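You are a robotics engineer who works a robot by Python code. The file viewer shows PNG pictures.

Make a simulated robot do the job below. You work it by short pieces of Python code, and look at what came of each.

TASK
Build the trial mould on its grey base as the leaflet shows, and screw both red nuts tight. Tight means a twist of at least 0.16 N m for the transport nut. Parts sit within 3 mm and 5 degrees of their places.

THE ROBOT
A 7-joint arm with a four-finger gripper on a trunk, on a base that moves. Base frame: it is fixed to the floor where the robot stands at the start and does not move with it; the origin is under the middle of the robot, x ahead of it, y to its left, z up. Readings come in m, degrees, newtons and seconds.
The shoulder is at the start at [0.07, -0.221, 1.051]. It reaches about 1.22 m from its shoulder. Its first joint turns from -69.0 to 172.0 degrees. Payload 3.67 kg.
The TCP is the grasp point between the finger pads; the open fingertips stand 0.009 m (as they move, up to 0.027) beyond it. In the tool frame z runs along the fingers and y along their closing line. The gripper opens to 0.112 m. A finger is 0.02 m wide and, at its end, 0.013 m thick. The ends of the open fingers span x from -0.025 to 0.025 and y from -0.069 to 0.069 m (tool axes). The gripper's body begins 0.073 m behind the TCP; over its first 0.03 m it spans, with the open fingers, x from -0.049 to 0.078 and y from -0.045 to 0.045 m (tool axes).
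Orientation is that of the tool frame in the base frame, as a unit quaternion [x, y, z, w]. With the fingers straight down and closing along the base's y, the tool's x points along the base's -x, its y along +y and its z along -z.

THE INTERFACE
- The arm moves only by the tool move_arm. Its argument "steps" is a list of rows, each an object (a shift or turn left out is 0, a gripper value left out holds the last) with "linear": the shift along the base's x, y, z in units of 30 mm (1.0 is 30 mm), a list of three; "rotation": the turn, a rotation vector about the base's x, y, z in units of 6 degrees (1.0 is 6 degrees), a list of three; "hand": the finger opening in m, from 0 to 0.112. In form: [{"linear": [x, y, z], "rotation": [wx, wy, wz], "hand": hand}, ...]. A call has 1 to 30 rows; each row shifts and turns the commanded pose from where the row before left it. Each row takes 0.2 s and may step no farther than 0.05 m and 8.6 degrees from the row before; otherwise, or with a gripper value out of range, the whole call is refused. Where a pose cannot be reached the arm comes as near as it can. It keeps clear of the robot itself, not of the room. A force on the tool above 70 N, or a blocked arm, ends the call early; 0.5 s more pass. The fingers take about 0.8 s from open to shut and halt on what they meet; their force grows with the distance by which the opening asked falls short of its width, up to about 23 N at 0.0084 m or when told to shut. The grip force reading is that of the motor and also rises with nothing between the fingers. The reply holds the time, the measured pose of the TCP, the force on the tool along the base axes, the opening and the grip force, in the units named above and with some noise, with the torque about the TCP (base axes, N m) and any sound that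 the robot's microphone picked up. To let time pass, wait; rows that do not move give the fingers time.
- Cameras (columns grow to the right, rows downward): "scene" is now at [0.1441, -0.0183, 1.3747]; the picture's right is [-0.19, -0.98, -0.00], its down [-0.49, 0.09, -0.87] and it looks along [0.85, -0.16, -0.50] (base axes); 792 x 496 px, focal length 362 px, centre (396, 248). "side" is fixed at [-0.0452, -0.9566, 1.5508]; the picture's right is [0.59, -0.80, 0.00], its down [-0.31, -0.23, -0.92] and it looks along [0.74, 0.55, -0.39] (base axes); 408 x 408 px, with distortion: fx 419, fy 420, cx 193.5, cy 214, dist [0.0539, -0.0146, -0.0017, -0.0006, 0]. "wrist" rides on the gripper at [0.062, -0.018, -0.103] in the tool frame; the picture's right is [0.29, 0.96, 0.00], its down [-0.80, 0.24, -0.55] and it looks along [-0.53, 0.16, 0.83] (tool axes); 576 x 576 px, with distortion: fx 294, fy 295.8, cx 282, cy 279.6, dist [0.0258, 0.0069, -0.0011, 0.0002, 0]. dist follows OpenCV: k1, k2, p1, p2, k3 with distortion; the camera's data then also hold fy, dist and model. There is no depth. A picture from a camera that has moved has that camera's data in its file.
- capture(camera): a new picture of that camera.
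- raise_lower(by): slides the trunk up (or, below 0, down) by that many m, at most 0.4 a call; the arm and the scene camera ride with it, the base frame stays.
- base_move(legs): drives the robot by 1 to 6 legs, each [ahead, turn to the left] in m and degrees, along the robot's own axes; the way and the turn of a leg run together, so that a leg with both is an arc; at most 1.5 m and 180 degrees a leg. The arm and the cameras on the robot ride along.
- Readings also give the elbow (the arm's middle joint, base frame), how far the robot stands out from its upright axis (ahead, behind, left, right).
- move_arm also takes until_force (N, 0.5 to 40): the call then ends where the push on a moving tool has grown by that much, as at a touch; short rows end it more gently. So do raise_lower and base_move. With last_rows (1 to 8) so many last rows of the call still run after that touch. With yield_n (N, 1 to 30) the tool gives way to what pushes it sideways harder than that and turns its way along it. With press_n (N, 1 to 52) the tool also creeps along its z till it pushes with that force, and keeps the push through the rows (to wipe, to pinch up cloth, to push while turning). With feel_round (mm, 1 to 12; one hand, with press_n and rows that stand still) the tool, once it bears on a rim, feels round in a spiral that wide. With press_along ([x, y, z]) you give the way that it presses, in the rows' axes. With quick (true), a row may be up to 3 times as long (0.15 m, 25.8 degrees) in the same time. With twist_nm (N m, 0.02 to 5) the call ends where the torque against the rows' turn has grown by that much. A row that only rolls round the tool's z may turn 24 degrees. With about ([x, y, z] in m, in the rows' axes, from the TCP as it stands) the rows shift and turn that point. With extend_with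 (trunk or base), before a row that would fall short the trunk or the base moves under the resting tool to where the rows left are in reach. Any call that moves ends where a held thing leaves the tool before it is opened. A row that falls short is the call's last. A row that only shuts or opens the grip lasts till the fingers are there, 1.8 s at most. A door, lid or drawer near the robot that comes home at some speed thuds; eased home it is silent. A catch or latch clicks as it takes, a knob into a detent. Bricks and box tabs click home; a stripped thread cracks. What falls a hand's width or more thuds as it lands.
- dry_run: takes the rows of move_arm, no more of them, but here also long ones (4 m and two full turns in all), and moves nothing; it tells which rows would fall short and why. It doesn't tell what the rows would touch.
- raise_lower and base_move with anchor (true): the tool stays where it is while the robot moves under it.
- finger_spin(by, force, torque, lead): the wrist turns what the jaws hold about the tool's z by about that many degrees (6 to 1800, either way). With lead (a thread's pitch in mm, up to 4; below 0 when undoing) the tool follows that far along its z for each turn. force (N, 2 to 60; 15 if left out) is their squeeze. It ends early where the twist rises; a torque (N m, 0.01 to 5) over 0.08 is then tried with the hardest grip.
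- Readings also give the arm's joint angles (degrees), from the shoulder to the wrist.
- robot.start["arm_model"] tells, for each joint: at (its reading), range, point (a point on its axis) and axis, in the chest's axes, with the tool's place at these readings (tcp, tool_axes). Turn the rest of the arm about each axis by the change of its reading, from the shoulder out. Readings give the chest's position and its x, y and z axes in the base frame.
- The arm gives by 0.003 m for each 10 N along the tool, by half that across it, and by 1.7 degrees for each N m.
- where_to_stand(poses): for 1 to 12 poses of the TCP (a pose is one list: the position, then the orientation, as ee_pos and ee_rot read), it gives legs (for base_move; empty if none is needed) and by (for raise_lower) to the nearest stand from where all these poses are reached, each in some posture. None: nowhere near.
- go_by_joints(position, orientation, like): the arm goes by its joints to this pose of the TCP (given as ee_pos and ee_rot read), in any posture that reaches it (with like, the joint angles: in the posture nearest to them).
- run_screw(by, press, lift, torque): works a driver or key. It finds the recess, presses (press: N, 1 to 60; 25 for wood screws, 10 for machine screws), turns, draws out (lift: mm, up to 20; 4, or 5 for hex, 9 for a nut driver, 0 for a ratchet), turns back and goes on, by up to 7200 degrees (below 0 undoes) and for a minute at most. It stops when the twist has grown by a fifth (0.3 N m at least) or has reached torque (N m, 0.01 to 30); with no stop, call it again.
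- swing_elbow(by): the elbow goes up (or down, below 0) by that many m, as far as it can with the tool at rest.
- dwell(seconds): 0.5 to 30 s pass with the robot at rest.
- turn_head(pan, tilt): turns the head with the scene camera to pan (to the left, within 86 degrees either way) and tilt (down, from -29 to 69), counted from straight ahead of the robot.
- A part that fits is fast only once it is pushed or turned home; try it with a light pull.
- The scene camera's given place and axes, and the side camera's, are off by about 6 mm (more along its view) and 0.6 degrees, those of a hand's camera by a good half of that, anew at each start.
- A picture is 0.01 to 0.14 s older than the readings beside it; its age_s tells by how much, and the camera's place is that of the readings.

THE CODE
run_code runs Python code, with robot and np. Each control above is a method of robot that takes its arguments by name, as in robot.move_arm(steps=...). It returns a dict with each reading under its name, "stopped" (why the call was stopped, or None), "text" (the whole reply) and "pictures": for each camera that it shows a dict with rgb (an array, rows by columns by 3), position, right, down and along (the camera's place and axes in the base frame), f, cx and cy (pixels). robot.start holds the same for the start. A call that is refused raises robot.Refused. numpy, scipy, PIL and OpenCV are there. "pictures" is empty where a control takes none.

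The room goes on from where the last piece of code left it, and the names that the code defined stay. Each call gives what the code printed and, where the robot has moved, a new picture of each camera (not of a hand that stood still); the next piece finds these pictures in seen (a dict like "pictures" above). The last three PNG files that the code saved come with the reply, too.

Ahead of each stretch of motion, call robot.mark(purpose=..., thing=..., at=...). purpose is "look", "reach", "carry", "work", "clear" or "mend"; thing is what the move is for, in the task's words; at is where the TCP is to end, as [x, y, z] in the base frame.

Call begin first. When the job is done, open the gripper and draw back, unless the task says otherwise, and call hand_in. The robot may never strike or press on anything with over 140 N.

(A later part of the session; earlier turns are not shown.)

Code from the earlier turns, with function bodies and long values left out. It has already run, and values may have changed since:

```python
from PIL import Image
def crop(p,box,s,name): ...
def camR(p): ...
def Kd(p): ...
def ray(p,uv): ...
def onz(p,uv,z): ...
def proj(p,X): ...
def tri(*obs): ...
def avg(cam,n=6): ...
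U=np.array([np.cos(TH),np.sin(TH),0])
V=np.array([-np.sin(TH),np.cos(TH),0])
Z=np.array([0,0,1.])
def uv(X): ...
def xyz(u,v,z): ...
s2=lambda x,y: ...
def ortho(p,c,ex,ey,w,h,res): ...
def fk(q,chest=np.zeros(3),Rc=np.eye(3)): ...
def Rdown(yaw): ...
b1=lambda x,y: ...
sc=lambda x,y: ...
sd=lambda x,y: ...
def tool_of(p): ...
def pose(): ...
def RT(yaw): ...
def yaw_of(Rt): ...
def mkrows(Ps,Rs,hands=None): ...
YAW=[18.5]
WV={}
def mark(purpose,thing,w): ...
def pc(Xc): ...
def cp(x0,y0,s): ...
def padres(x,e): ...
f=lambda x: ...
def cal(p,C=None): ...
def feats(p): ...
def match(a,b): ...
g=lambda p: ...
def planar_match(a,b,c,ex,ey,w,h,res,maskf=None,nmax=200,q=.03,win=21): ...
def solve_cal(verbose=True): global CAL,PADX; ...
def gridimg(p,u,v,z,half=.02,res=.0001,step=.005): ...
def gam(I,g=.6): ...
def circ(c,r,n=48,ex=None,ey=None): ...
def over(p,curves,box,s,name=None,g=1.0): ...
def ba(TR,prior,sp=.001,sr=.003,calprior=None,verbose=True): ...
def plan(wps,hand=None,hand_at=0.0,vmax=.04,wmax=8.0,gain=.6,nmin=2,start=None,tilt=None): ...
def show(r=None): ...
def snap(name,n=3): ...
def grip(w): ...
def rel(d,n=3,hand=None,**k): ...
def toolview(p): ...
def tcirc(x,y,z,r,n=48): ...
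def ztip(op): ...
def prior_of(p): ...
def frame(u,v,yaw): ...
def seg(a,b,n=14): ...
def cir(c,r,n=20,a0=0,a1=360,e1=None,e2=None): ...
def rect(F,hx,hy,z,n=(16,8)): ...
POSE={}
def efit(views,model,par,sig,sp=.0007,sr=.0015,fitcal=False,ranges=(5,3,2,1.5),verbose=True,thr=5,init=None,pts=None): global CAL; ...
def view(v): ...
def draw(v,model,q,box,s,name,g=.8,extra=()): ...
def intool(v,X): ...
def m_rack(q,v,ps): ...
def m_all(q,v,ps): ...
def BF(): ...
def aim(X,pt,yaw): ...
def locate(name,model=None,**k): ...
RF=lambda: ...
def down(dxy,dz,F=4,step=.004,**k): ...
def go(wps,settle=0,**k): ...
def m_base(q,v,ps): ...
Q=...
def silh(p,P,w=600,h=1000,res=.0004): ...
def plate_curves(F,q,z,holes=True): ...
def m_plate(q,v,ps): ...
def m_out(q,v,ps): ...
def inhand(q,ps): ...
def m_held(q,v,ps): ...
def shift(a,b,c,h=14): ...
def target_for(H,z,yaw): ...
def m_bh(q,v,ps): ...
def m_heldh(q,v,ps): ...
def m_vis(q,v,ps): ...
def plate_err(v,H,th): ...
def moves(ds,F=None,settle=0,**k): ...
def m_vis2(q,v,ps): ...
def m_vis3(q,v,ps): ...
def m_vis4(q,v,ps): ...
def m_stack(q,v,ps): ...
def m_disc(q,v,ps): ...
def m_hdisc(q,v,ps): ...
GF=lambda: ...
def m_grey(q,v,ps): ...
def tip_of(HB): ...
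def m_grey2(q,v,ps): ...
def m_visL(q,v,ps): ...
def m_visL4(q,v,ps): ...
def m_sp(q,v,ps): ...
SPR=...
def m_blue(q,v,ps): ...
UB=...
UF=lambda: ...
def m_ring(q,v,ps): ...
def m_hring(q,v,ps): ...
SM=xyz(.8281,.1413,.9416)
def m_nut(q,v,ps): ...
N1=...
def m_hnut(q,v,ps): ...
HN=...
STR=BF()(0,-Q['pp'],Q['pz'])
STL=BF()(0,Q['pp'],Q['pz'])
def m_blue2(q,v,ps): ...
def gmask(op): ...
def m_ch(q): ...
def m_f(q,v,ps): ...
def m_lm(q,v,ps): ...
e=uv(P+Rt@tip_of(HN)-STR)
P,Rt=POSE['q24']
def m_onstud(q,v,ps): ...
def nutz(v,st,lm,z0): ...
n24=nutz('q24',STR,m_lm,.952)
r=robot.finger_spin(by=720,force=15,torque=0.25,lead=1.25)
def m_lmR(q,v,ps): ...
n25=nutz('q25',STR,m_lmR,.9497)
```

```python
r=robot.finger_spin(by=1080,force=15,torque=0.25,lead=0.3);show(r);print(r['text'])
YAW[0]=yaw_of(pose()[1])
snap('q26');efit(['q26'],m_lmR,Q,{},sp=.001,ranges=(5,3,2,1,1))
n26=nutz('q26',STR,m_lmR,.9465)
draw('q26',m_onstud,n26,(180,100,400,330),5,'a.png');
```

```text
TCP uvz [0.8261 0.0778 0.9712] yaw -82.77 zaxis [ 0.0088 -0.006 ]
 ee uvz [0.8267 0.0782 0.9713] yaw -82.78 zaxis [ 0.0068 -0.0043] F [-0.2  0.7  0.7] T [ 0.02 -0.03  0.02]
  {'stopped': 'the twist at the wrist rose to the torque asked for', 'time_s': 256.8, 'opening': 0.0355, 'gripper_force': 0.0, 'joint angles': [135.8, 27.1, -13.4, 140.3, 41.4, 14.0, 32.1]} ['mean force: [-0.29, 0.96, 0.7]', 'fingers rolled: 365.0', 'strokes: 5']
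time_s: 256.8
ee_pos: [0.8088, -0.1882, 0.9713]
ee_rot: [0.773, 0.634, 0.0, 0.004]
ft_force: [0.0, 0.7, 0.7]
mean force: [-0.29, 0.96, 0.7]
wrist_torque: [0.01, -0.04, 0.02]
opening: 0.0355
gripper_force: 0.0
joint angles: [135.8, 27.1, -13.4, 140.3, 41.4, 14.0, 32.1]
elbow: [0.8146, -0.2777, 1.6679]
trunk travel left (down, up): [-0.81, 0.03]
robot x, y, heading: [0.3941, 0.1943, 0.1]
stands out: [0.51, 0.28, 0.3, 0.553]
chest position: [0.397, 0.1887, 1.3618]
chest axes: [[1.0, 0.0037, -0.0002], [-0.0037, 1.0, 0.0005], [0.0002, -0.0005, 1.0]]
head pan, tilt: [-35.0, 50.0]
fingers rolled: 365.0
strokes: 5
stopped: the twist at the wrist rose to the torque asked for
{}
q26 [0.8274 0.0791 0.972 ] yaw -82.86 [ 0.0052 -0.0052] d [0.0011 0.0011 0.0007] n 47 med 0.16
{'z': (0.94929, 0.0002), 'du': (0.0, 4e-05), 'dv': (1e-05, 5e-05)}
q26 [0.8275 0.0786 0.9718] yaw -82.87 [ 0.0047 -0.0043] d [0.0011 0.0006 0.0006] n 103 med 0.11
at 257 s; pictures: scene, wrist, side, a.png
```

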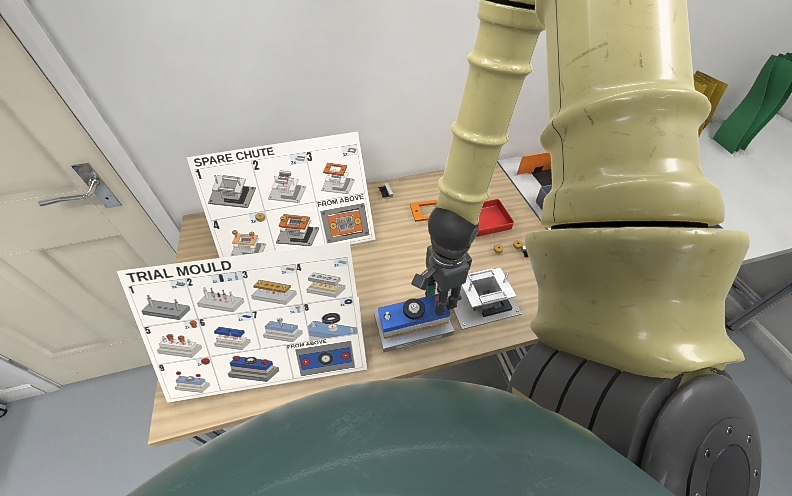

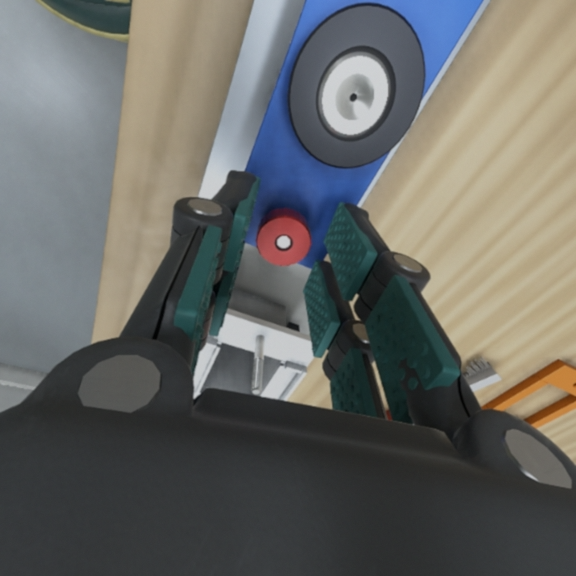

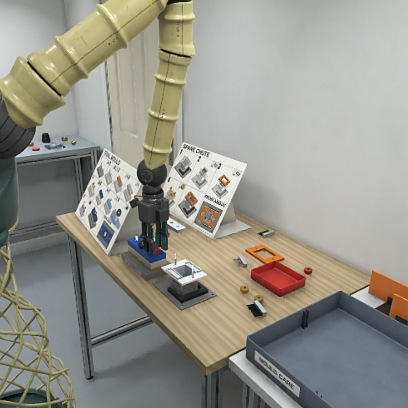

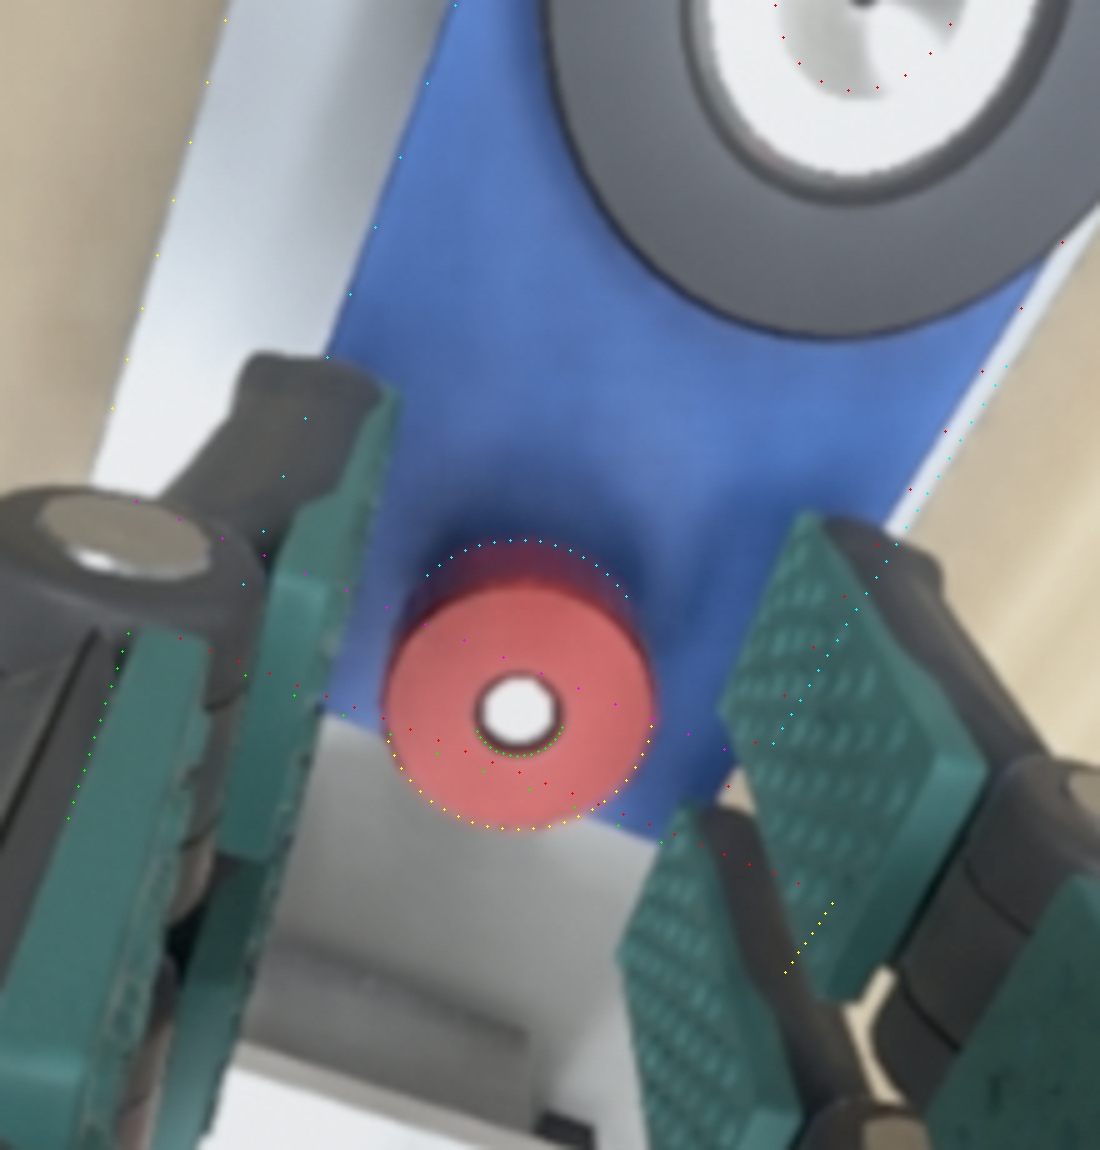

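```python
crop(WV['q17'],(430,90,576,460),3,'a.png')
Image.fromarray(np.hstack([over(view(v),[np.array([xyz(.757+.55*(z-.861),.271-.105*.55*(z-.861),z) for z in np.arange(.861,1.125,.005)])],(380,60,576,460),2.5) for v in('q17','b1','q19')])).save('a.png')
SDr=avg('side',5);SCr=avg('scene',4)
P=POSE['q26'][0]
Image.fromarray(np.hstack([silh(SCr,P,600),silh(SDr,P,600)])).save('b.png')
Image.fromarray(np.hstack([over(view(v),[np.array([xyz(.757+.55*(z-.861),.271-.105*.55*(z-.861),z) for z in np.arange(.861,1.125,.005)])],(180,250,380,420),4) for v in('q8','q1')])).save('c.png')
```

```text
at 257 s; pictures: a.png, b.png, c.png
```

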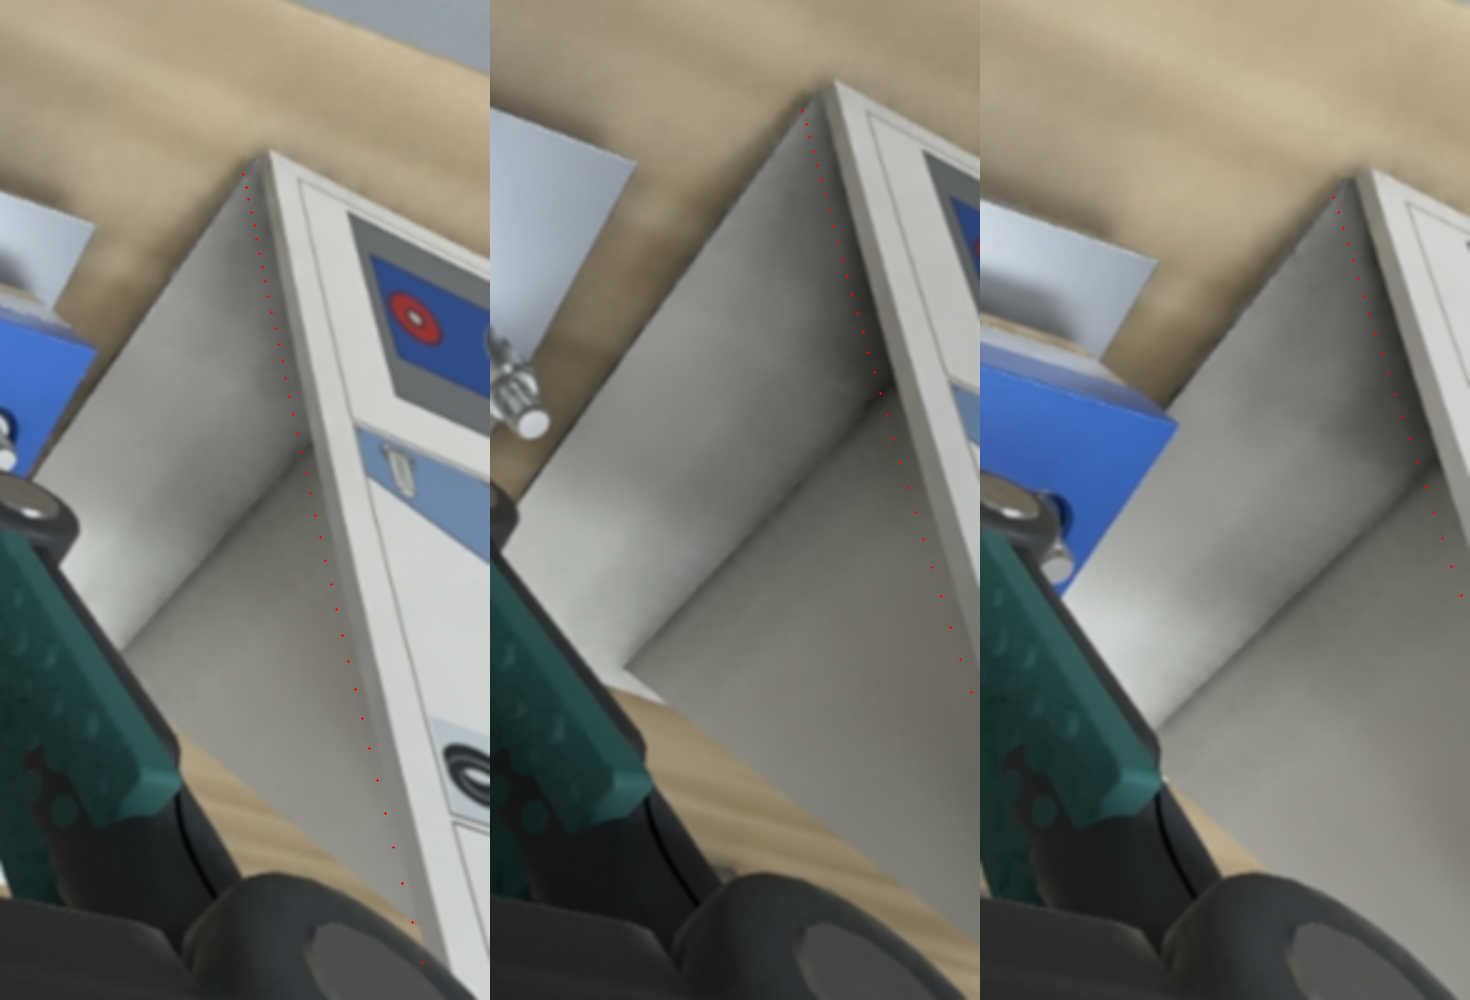

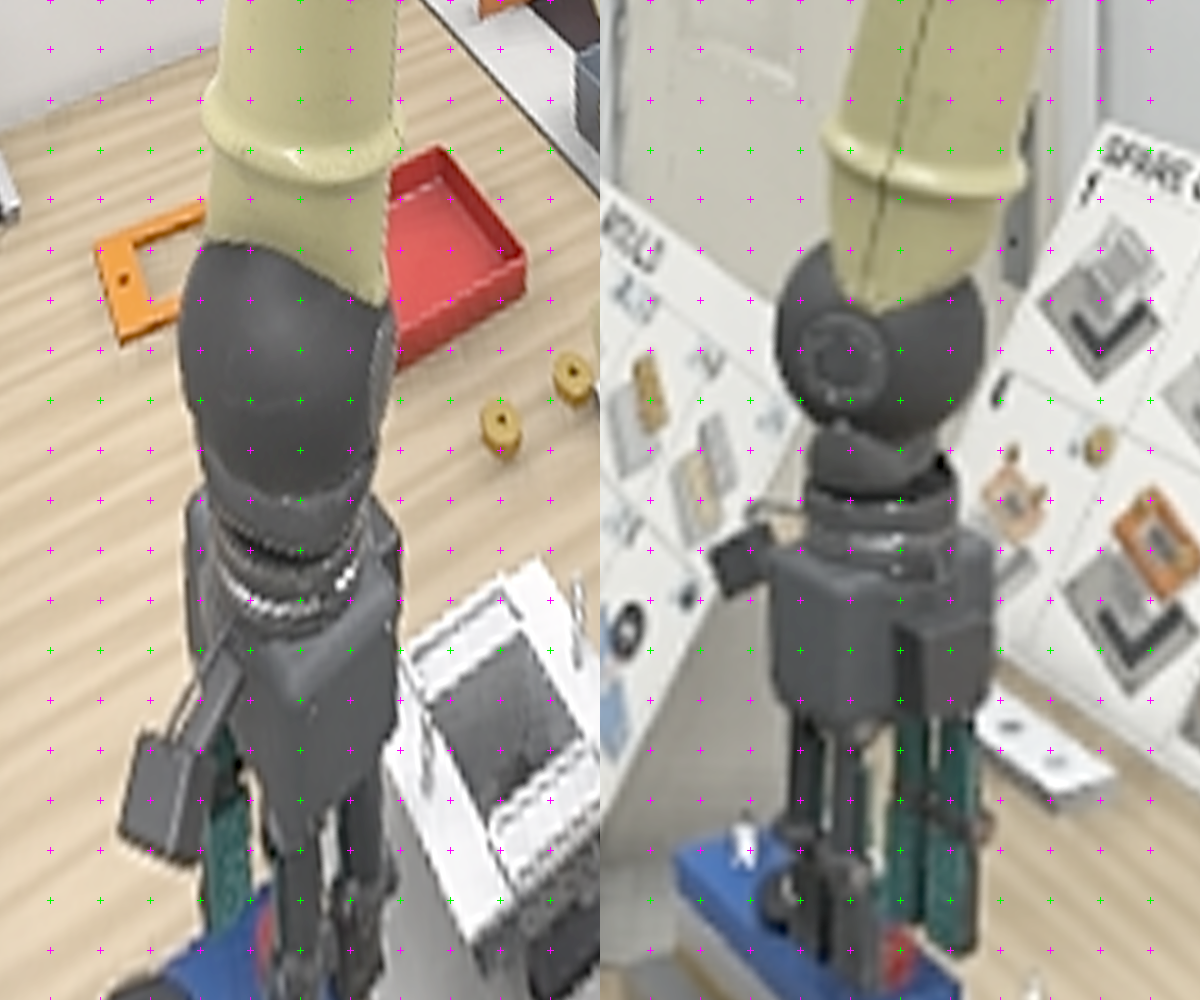

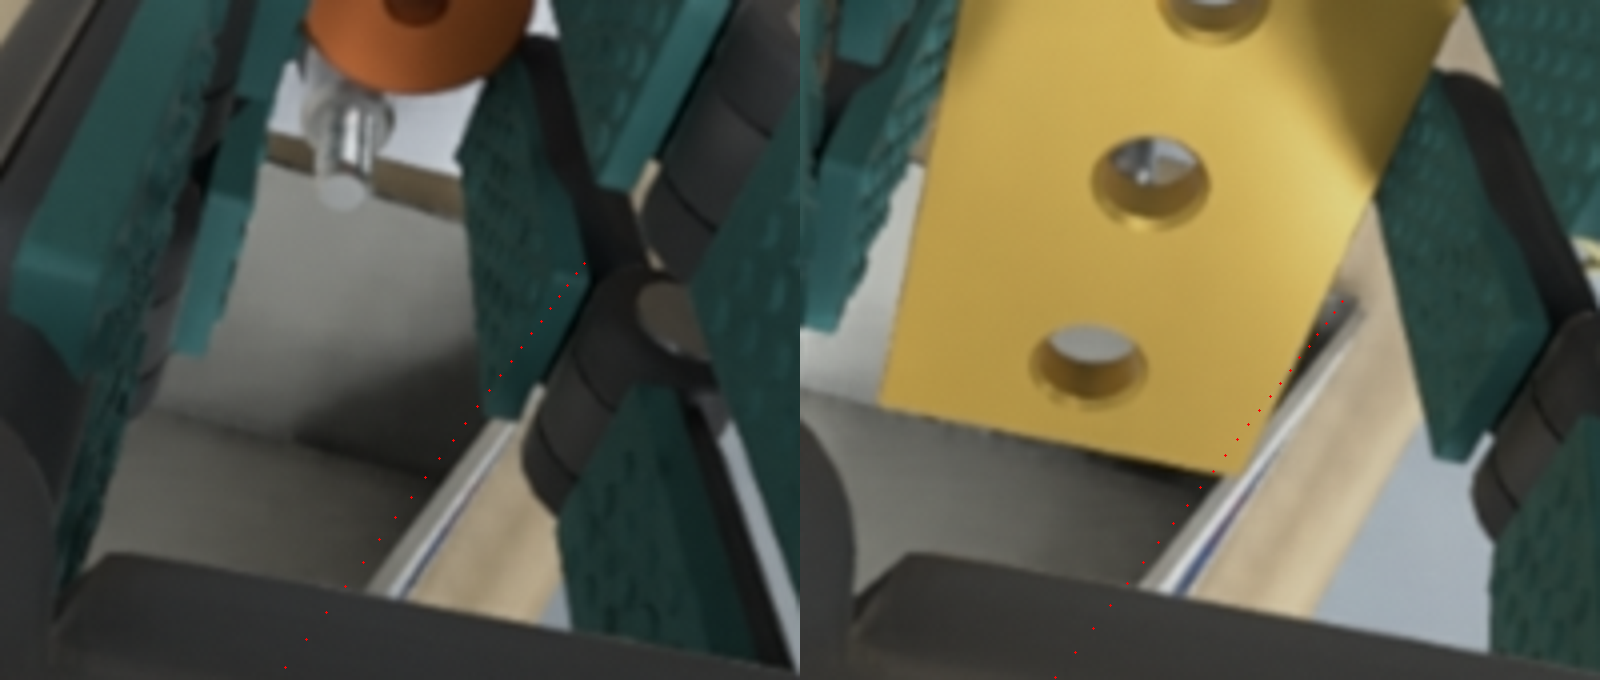

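```python
print(N1,HN,Q,UB,SM,SPR,uv(STL),uv(STR),YAW)
print(list(WV.keys())[-30:])
```

```text
{'u': np.float64(0.9398324736106012), 'v': np.float64(0.05542855640454758), 'z': np.float64(0.875216858340887), 'ri': np.float64(0.004172220413116375), 'ro': np.float64(0.012260557927100457)} {'x': np.float64(0.00018490101284616118), 'y': np.float64(-0.00014544913869386092), 'zt': np.float64(0.02005578360421234), 'rx': 0, 'ry': 0, 'ri': np.float64(0.004184558988406151), 'ro': np.float64(0.01244263623586961), 'hk': np.float64(0.011217682375119229), 'h': 0.0152} {'ru': np.float64(1.0646616651859364), 'rv': np.float64(0.37641884203992604), 'ryaw': np.float64(-0.48134490733866386), 'rw': np.float64(0.019969791951447265), 'rl': np.float64(0.08847454789906953), 'rz': np.float64(0.8728717020327252), 'h2': np.float64(0.023192606198531085), 'rh': np.float64(0.00561447391670699), 'bu': np.float64(0.8276354806790345), 'bv': np.float64(0.14131111700415097), 'byaw': np.float64(-0.774777467876198), 'bw': np.float64(0.04966898451182864), 'bl': np.float64(0.08465416577248365), 'bz': np.float64(0.882525280033992), 'hp': np.float64(0.027906758324393797), 'hr': np.float64(0.007366345527980274), 'hr0': np.float64(0.006319027970054467), 'pp': np.float64(0.061828225777557096), 'pz': np.float64(0.9465436414026988), 'sr': np.float64(0.003026192420534197)} {'u': np.float64(0.8282848205614018), 'v': np.float64(0.14139453114884726), 'yaw': np.float64(-0.8615910803615678), 'z': np.float64(0.9313936464470951), 'w': 0.02766, 'l': 0.0776} [ 0.8301 -0.1288  0.9416] {'u': np.float64(1.0647445372514173), 'v': np.float64(0.3157389808168086), 'z': np.float64(0.9102098353554526), 'ri': np.float64(0.007029591004152936), 'ro': np.float64(0.011941930449078196)} [0.8285 0.2031 0.9465] [0.8268 0.0795 0.9465] [np.float64(-82.76761572480551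)]
['q9', 'o4', 'o5', 'q10', 'q11', 'q12', 'u1', 'u2', 'u3', 'q13', 'q14', 'q15', 'q16', 'r11', 'r12', 'q17', 'q18', 'q19', 'k1', 'k2', 'k3', 'q20', 'q21', 'n1', 'n2', 'q22', 'q23', 'q24', 'q25', 'q26']
at 257 s; pictures: none, as the robot has not moved
```

```python
from PIL import Image
for c in ['scene','wrist','side']:
    p=avg(c,3); im=Image.fromarray(np.clip(p['rgb'],0,255).astype(np.uint8)); im=im.resize((im.width*2,im.height*2),Image.LANCZOS); im.save(f'cur_{c}.png')
```

```text
at 257 s; pictures: cur_scene.png, cur_wrist.png, cur_side.png
```

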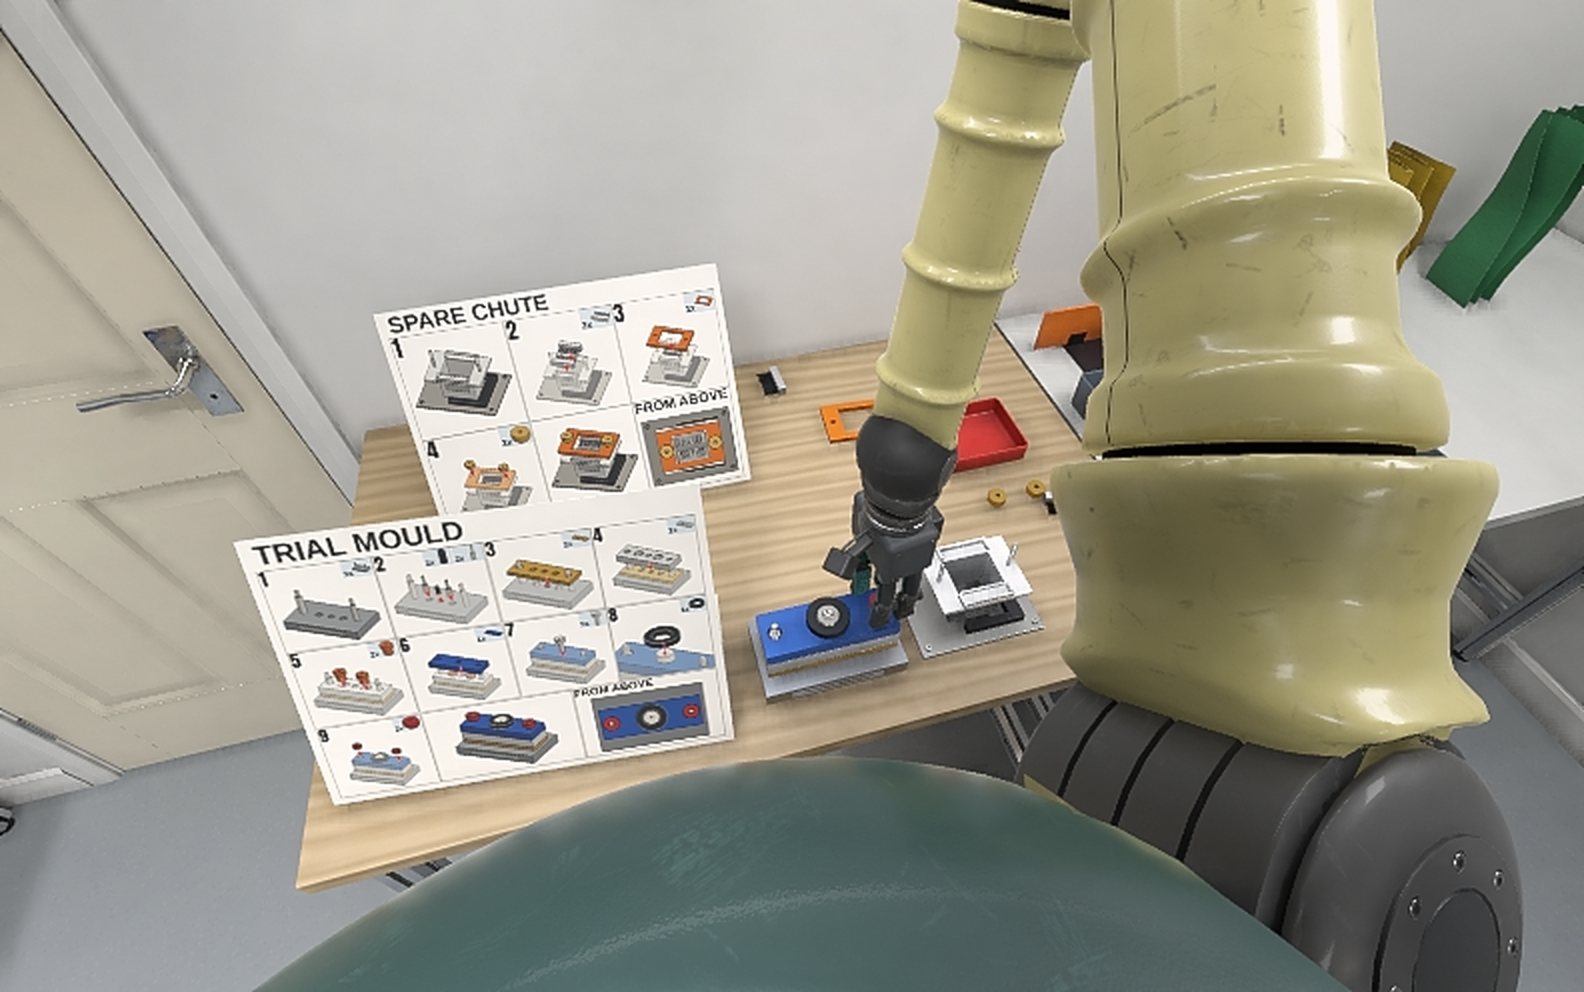

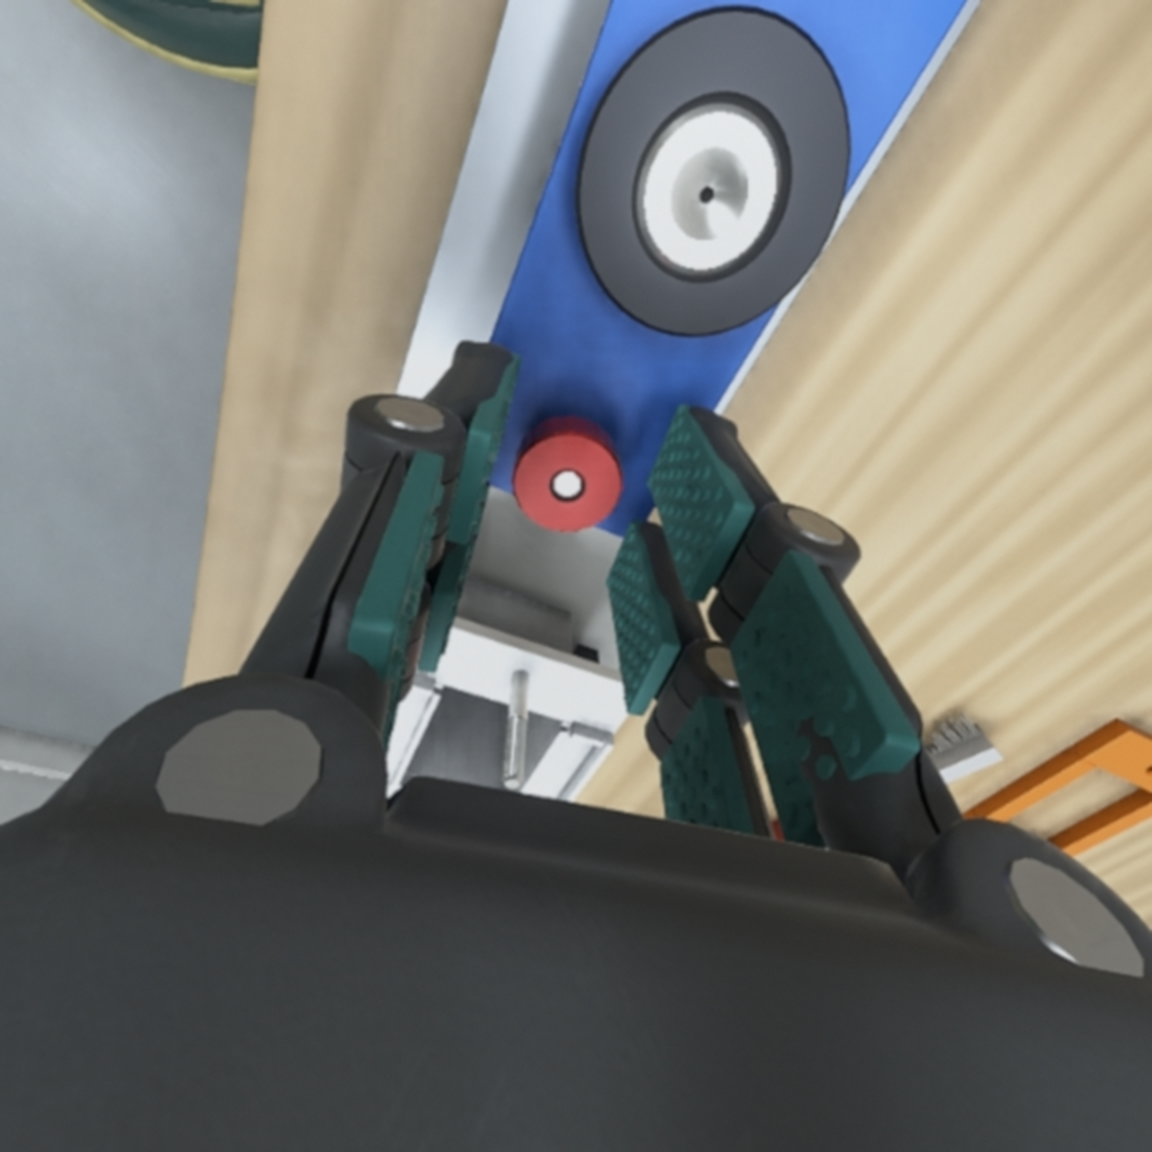

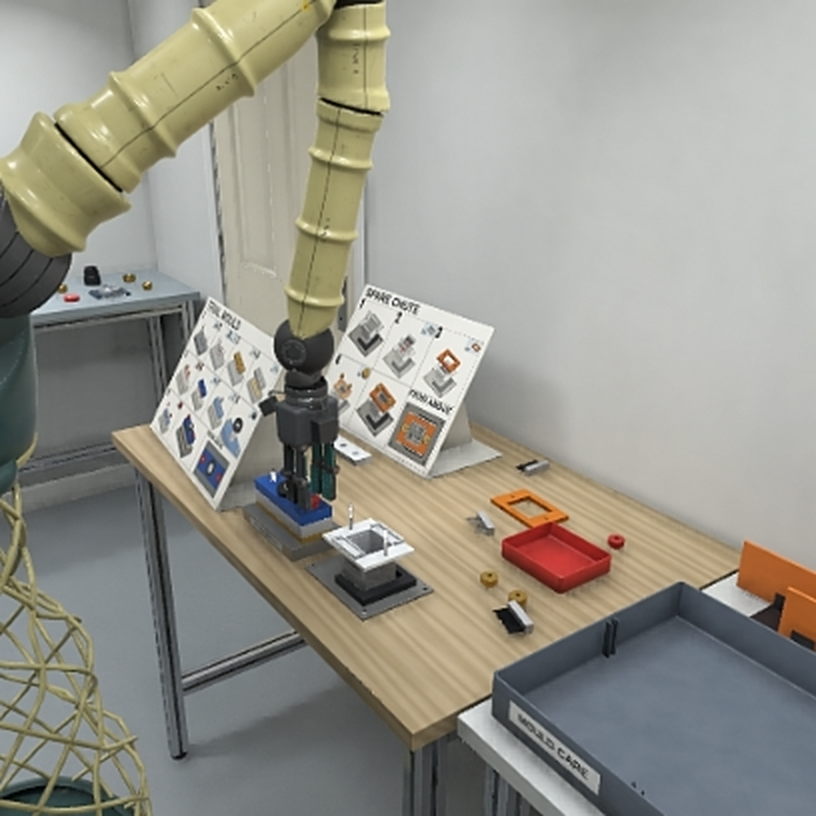

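```python
wp=[(0.8275,0.0786,1.005,-82.8),(0.92,0.03,1.035,-62),(1.19,-0.175,1.0,-3),(1.2186,-0.1946,0.96,0),(1.2186,-0.1946,0.925,0)]
rows,Qp=plan(wp,start=POSE['q26'])
print(len(rows));print(np.round(Qp,3))
print(robot.dry_run(steps=rows)['text'])
```

```text
17
[[  0.827   0.079   0.972 -82.868]
 [  0.827   0.079   0.986 -82.857]
 [  0.832   0.076   1.013 -81.645]
 [  0.864   0.06    1.027 -74.57 ]
 [  0.897   0.043   1.033 -67.187]
 [  0.929   0.024   1.035 -59.912]
 [  0.961   0.003   1.034 -52.635]
 [  0.991  -0.019   1.033 -45.332]
 [  1.021  -0.042   1.031 -38.094]
 [  1.051  -0.065   1.028 -31.001]
 [  1.08   -0.089   1.025 -24.137]
 [  1.109  -0.112   1.02  -17.608]
 [  1.138  -0.136   1.015 -11.565]
 [  1.168  -0.159   1.007  -6.259]
 [  1.197  -0.18    0.996  -2.224]
 [  1.217  -0.194   0.968  -0.139]
 [  1.219  -0.195   0.94    0.   ]
 [  1.219  -0.195   0.925   0.   ]]
every row is in reach
at 257 s; pictures: scene, wrist, side
```

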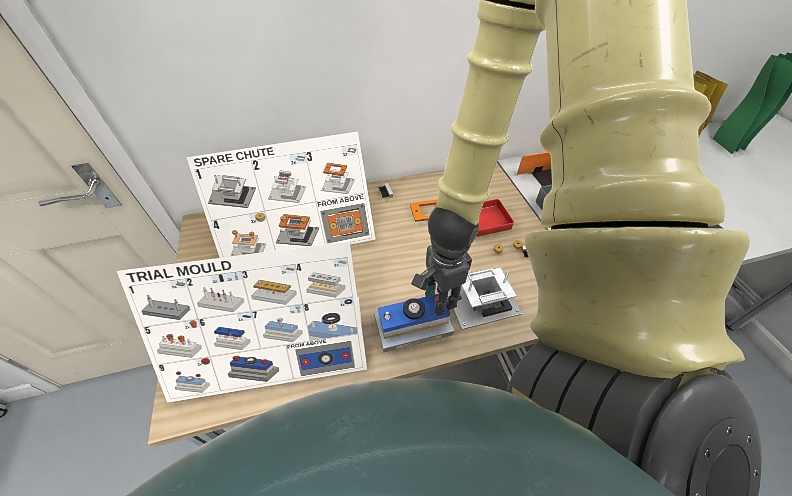

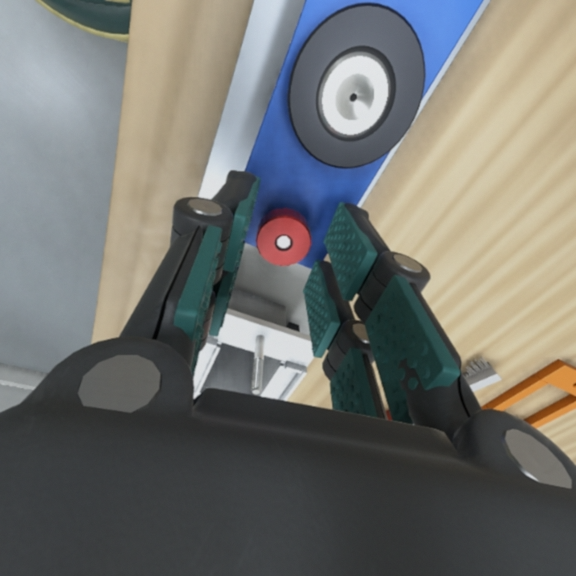

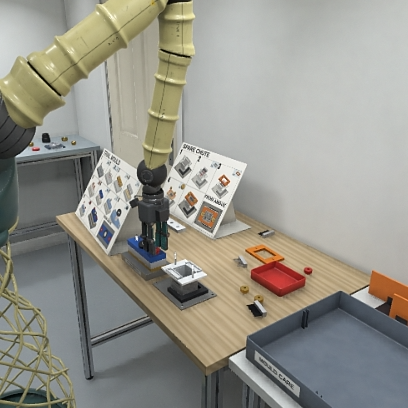

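```python
mark('reach','second red nut',(1.2186,-0.1946,0.895))
r=go(wp,start=POSE['q26'],settle=1)
snap('n3')
POSE.pop('n3',None)
N2=dict(N1,u=1.2186,v=-0.1946)
draw('n3',m_nut,N2,(200,120,400,320),5,'a.png')
```

```text
TCP uvz [ 1.2178 -0.1922  0.9236] yaw 0.02 zaxis [0.0104 0.0104]
 ee uvz [ 1.2172 -0.1948  0.9252] yaw 0.08 zaxis [0.0089 0.0075] F [-0.1  0.3  0.9] T [-0.02  0.03 -0.02]
  {'stopped': None, 'time_s': 261.4, 'opening': 0.0355, 'gripper_force': 0.0, 'joint angles': [115.8, 38.5, -16.3, 72.2, 0.2, -37.3, -22.7]} ["joints allow a turn about the tool's z of: [230.0, -180.0]"]
at 261 s; pictures: scene, wrist, side, a.png
```

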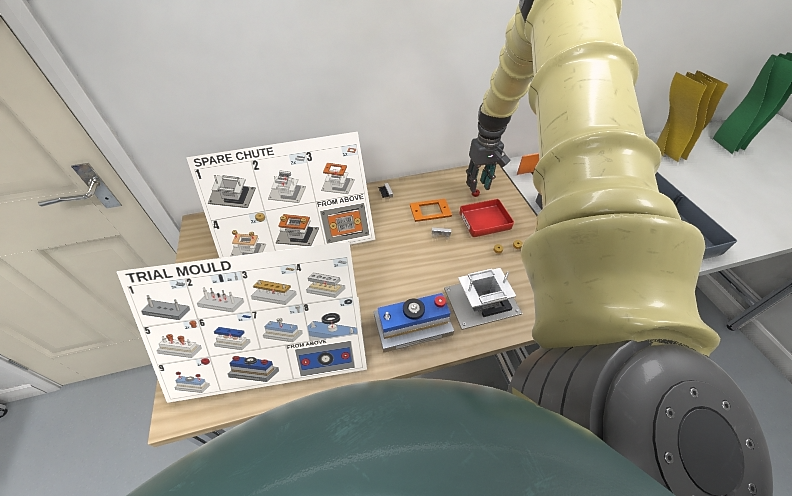

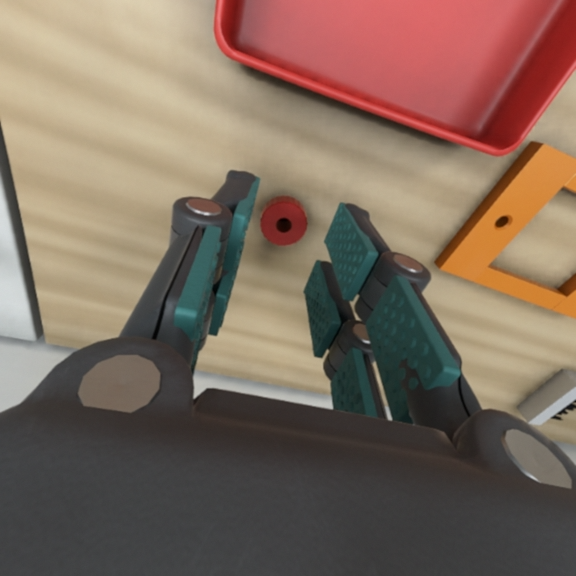

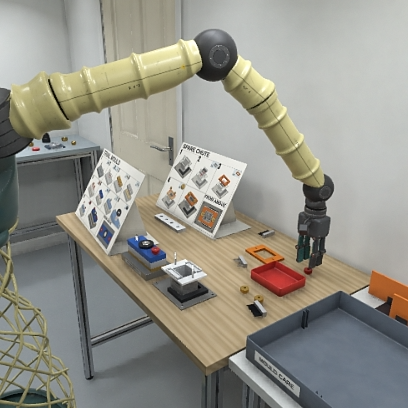

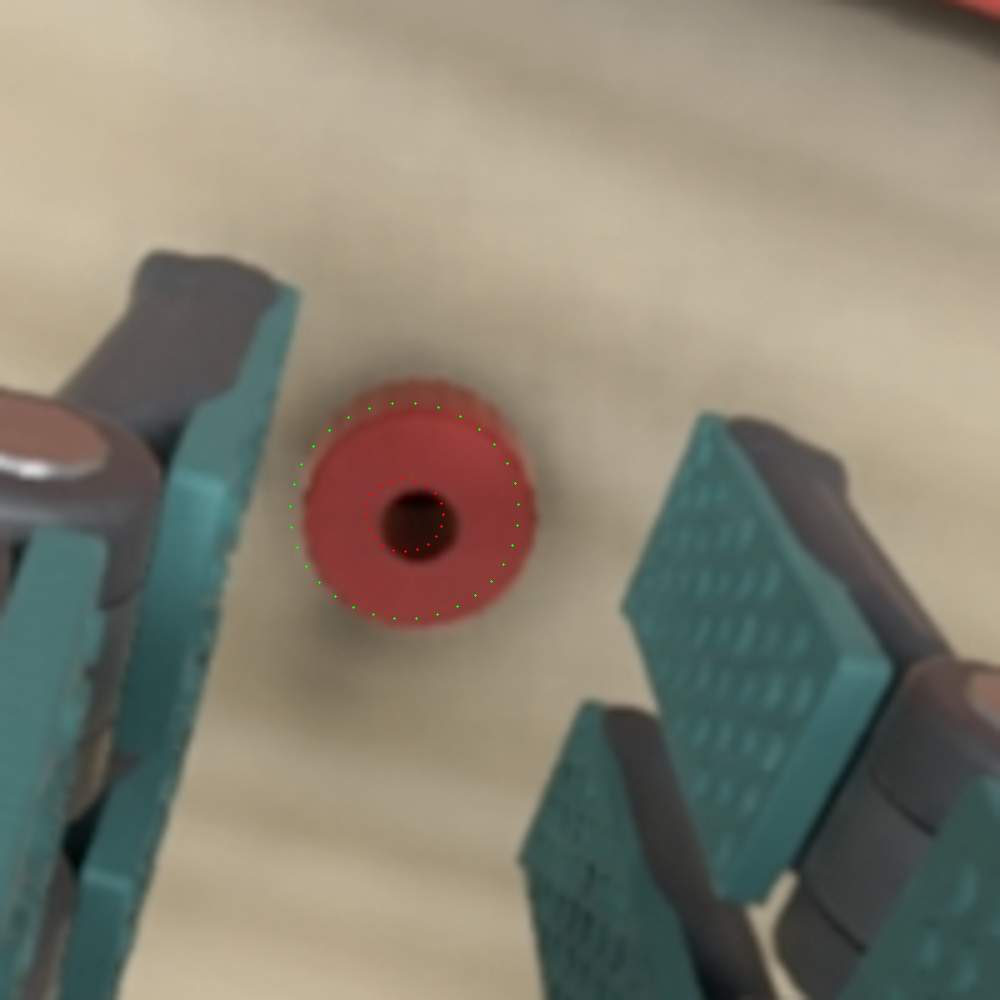

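```python
def m_nut2(q,v,ps):
    P,Rt=ps;c=xyz(q['u'],q['v'],q['z']);e1=Rt[:,0]*[1,1,0];e2=Rt[:,1]*[1,1,0];k=dict(e1=e1,e2=e2)
    return [cir(c,HN['ri'],24,**k),cir(c-Z*.0005,HN['ro'],24,80,240,**k),cir(c-Z*HN['hk'],HN['ro'],16,-60,40,**k)]
N2=efit(['n3'],m_nut2,N2,dict(u=.003,v=.003,z=.0007),ranges=(5,3,2,1))
print('in tool',intool('n3',xyz(N2['u'],N2['v'],N2['z'])))
draw('n3',m_nut2,N2,(240,180,330,270),10,'a.png')
# compare with the first nut's approach view
sv=POSE['n1'];t=efit(['n1'],m_nut2,N1,dict(u=.003,v=.003,z=.0007),ranges=(3,2,1));print(intool('n1',xyz(t['u'],t['v'],t['z'])));POSE['n1']=sv;print(intool('n1',xyz(N1['u'],N1['v'],N1['z'])))
print(uv(prior_of(WV['n1'])[0]),uv(prior_of(WV['n2'])[0]))
```

```text
{'u': (1.21932, 0.0007), 'v': (-0.19285, 0.00069), 'z': (0.87525, 0.00053)}
n3 [ 1.2175 -0.1936  0.9244] yaw 0.05 [0.0098 0.0091] d [-0.     -0.0001 -0.    ] n 64 med 0.13
in tool [-0.0014  0.0003  0.0492]
{'u': (0.93882, 0.00069), 'v': (0.05582, 0.00069), 'z': (0.87579, 0.00052)}
n1 [0.9383 0.056  0.9152] yaw 45.03 [0.0029 0.0015] d [ 0.0001 -0.     -0.0006] n 64 med 0.12
[-0.0001 -0.0004  0.0394]
[-0.0006 -0.0014  0.0402]
[0.9382 0.056  0.9158] [0.9402 0.0544 0.8954]
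at 261 s; pictures: a.png
```

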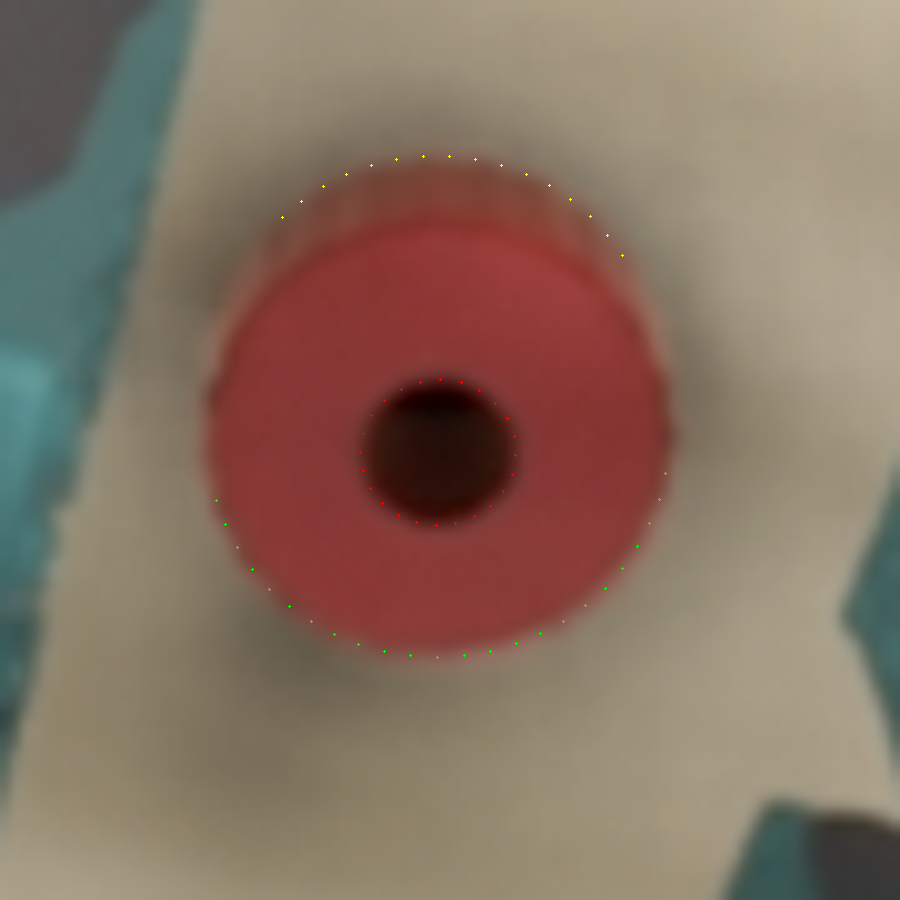

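```python
r=go([(N2['u']-.0001,N2['v']-.0001,0.8955,0)],start=POSE['n3'],vmax=.02,gain=.85,settle=1)
snap('n4');POSE.pop('n4',None)
t=efit(['n4'],m_nut2,N2,dict(u=.0001,v=.0001,z=.0001),sp=.0015,ranges=(5,3,2,1))
print('in tool',intool('n4',xyz(t['u'],t['v'],t['z'])))
```

```text
TCP uvz [ 1.2194 -0.1949  0.8963] yaw -0.04 zaxis [0.0008 0.0019]
 ee uvz [ 1.22   -0.1928  0.8964] yaw -0.03 zaxis [0.002  0.0003] F [0.8 0.1 0.6] T [ 0.04 -0.02 -0.04]
  {'stopped': None, 'time_s': 262.3, 'opening': 0.0355, 'gripper_force': 0.1, 'joint angles': [112.1, 38.6, -14.5, 70.0, 0.6, -36.9, -22.5]} ["joints allow a turn about the tool's z of: [230.0, -180.0]"]
{'u': (1.21932, 0.0001), 'v': (-0.19286, 0.0001), 'z': (0.87525, 0.0001)}
n4 [ 1.2198 -0.192   0.8955] yaw -0.04 [0.0011 0.0012] d [ 0.      0.0018 -0.0009] n 60 med 0.12
in tool [ 0.0005 -0.0009  0.0202]
at 262 s; pictures: scene, wrist, side
```

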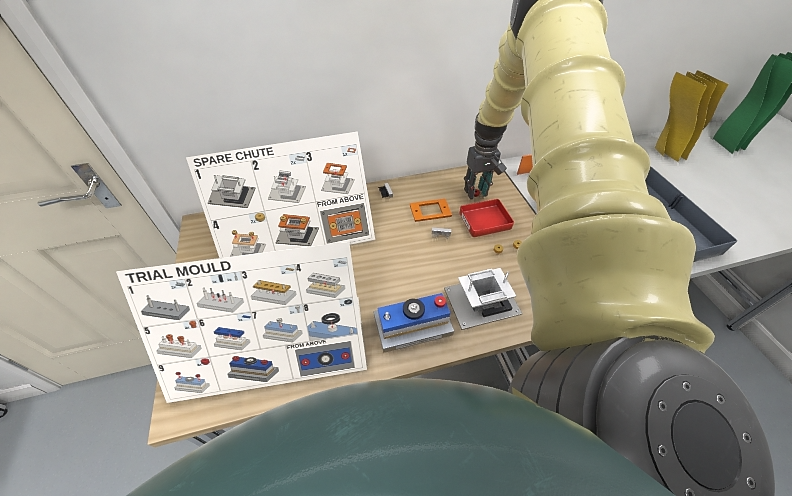

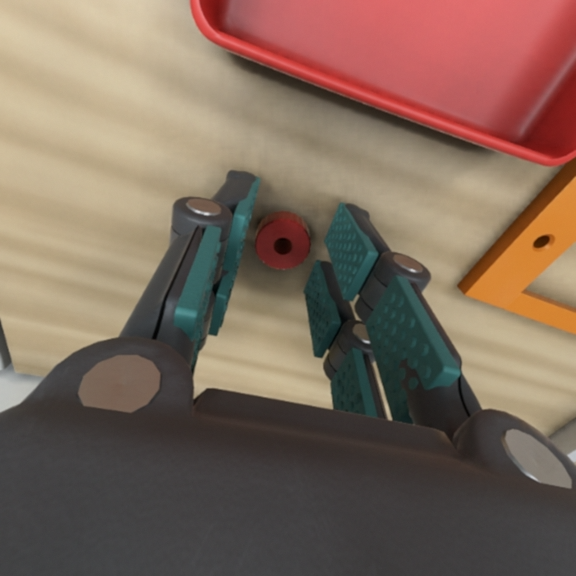

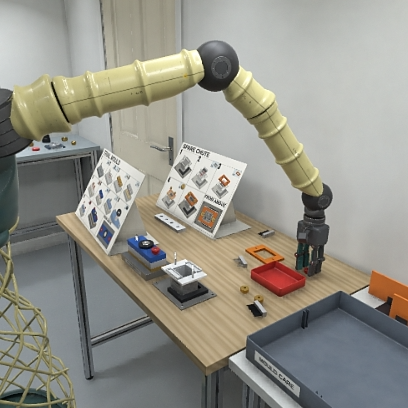

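```python
print([(k,WV[k]['read']['opening'],WV[k]['read']['gripper_force']) for k in ['n2','q22','q23','q24','q25','q26']])
r=grip(0.0185)
snap('n5');POSE.pop('n5',None)
HN1=dict(HN)
HN=efit(['n5'],m_hnut,HN,dict(x=.0005,y=.001,zt=.001),ranges=(3,2,1))
draw('n5',m_hnut,HN,(220,170,350,300),7,'a.png')
```

```text
[('n2', 0.0231, 22.8), ('q22', 0.0231, 22.8), ('q23', 0.0231, 22.3), ('q24', 0.0351, 0.1), ('q25', 0.0351, 0.3), ('q26', 0.0355, 0.0)]
TCP uvz [ 1.2204 -0.194   0.8954] yaw -0.09 zaxis [-0.0004 -0.0046]
 ee uvz [ 1.2205 -0.1926  0.8965] yaw -0.03 zaxis [-0.003  -0.0066] F [ 0.7  0.3 -0.5] T [-0.03 -0.03 -0.03]
  {'stopped': None, 'time_s': 263.2, 'opening': 0.0234, 'gripper_force': 11.2, 'joint angles': [112.0, 38.3, -14.7, 70.0, 0.5, -37.1, -22.3]} ['mean force: [0.02, -0.06, 0.2]', "joints allow a turn about the tool's z of: [230.0, -180.0]"]
{'x': (0.00039, 0.00021), 'y': (-0.00024, 8e-05), 'zt': (0.02071, 0.00043)}
n5 [ 1.2205 -0.1933  0.8959] yaw -0.06 [-0.0017 -0.0056] d [0. 0. 0.] n 36 med 0.16
at 263 s; pictures: scene, wrist, side, a.png
```

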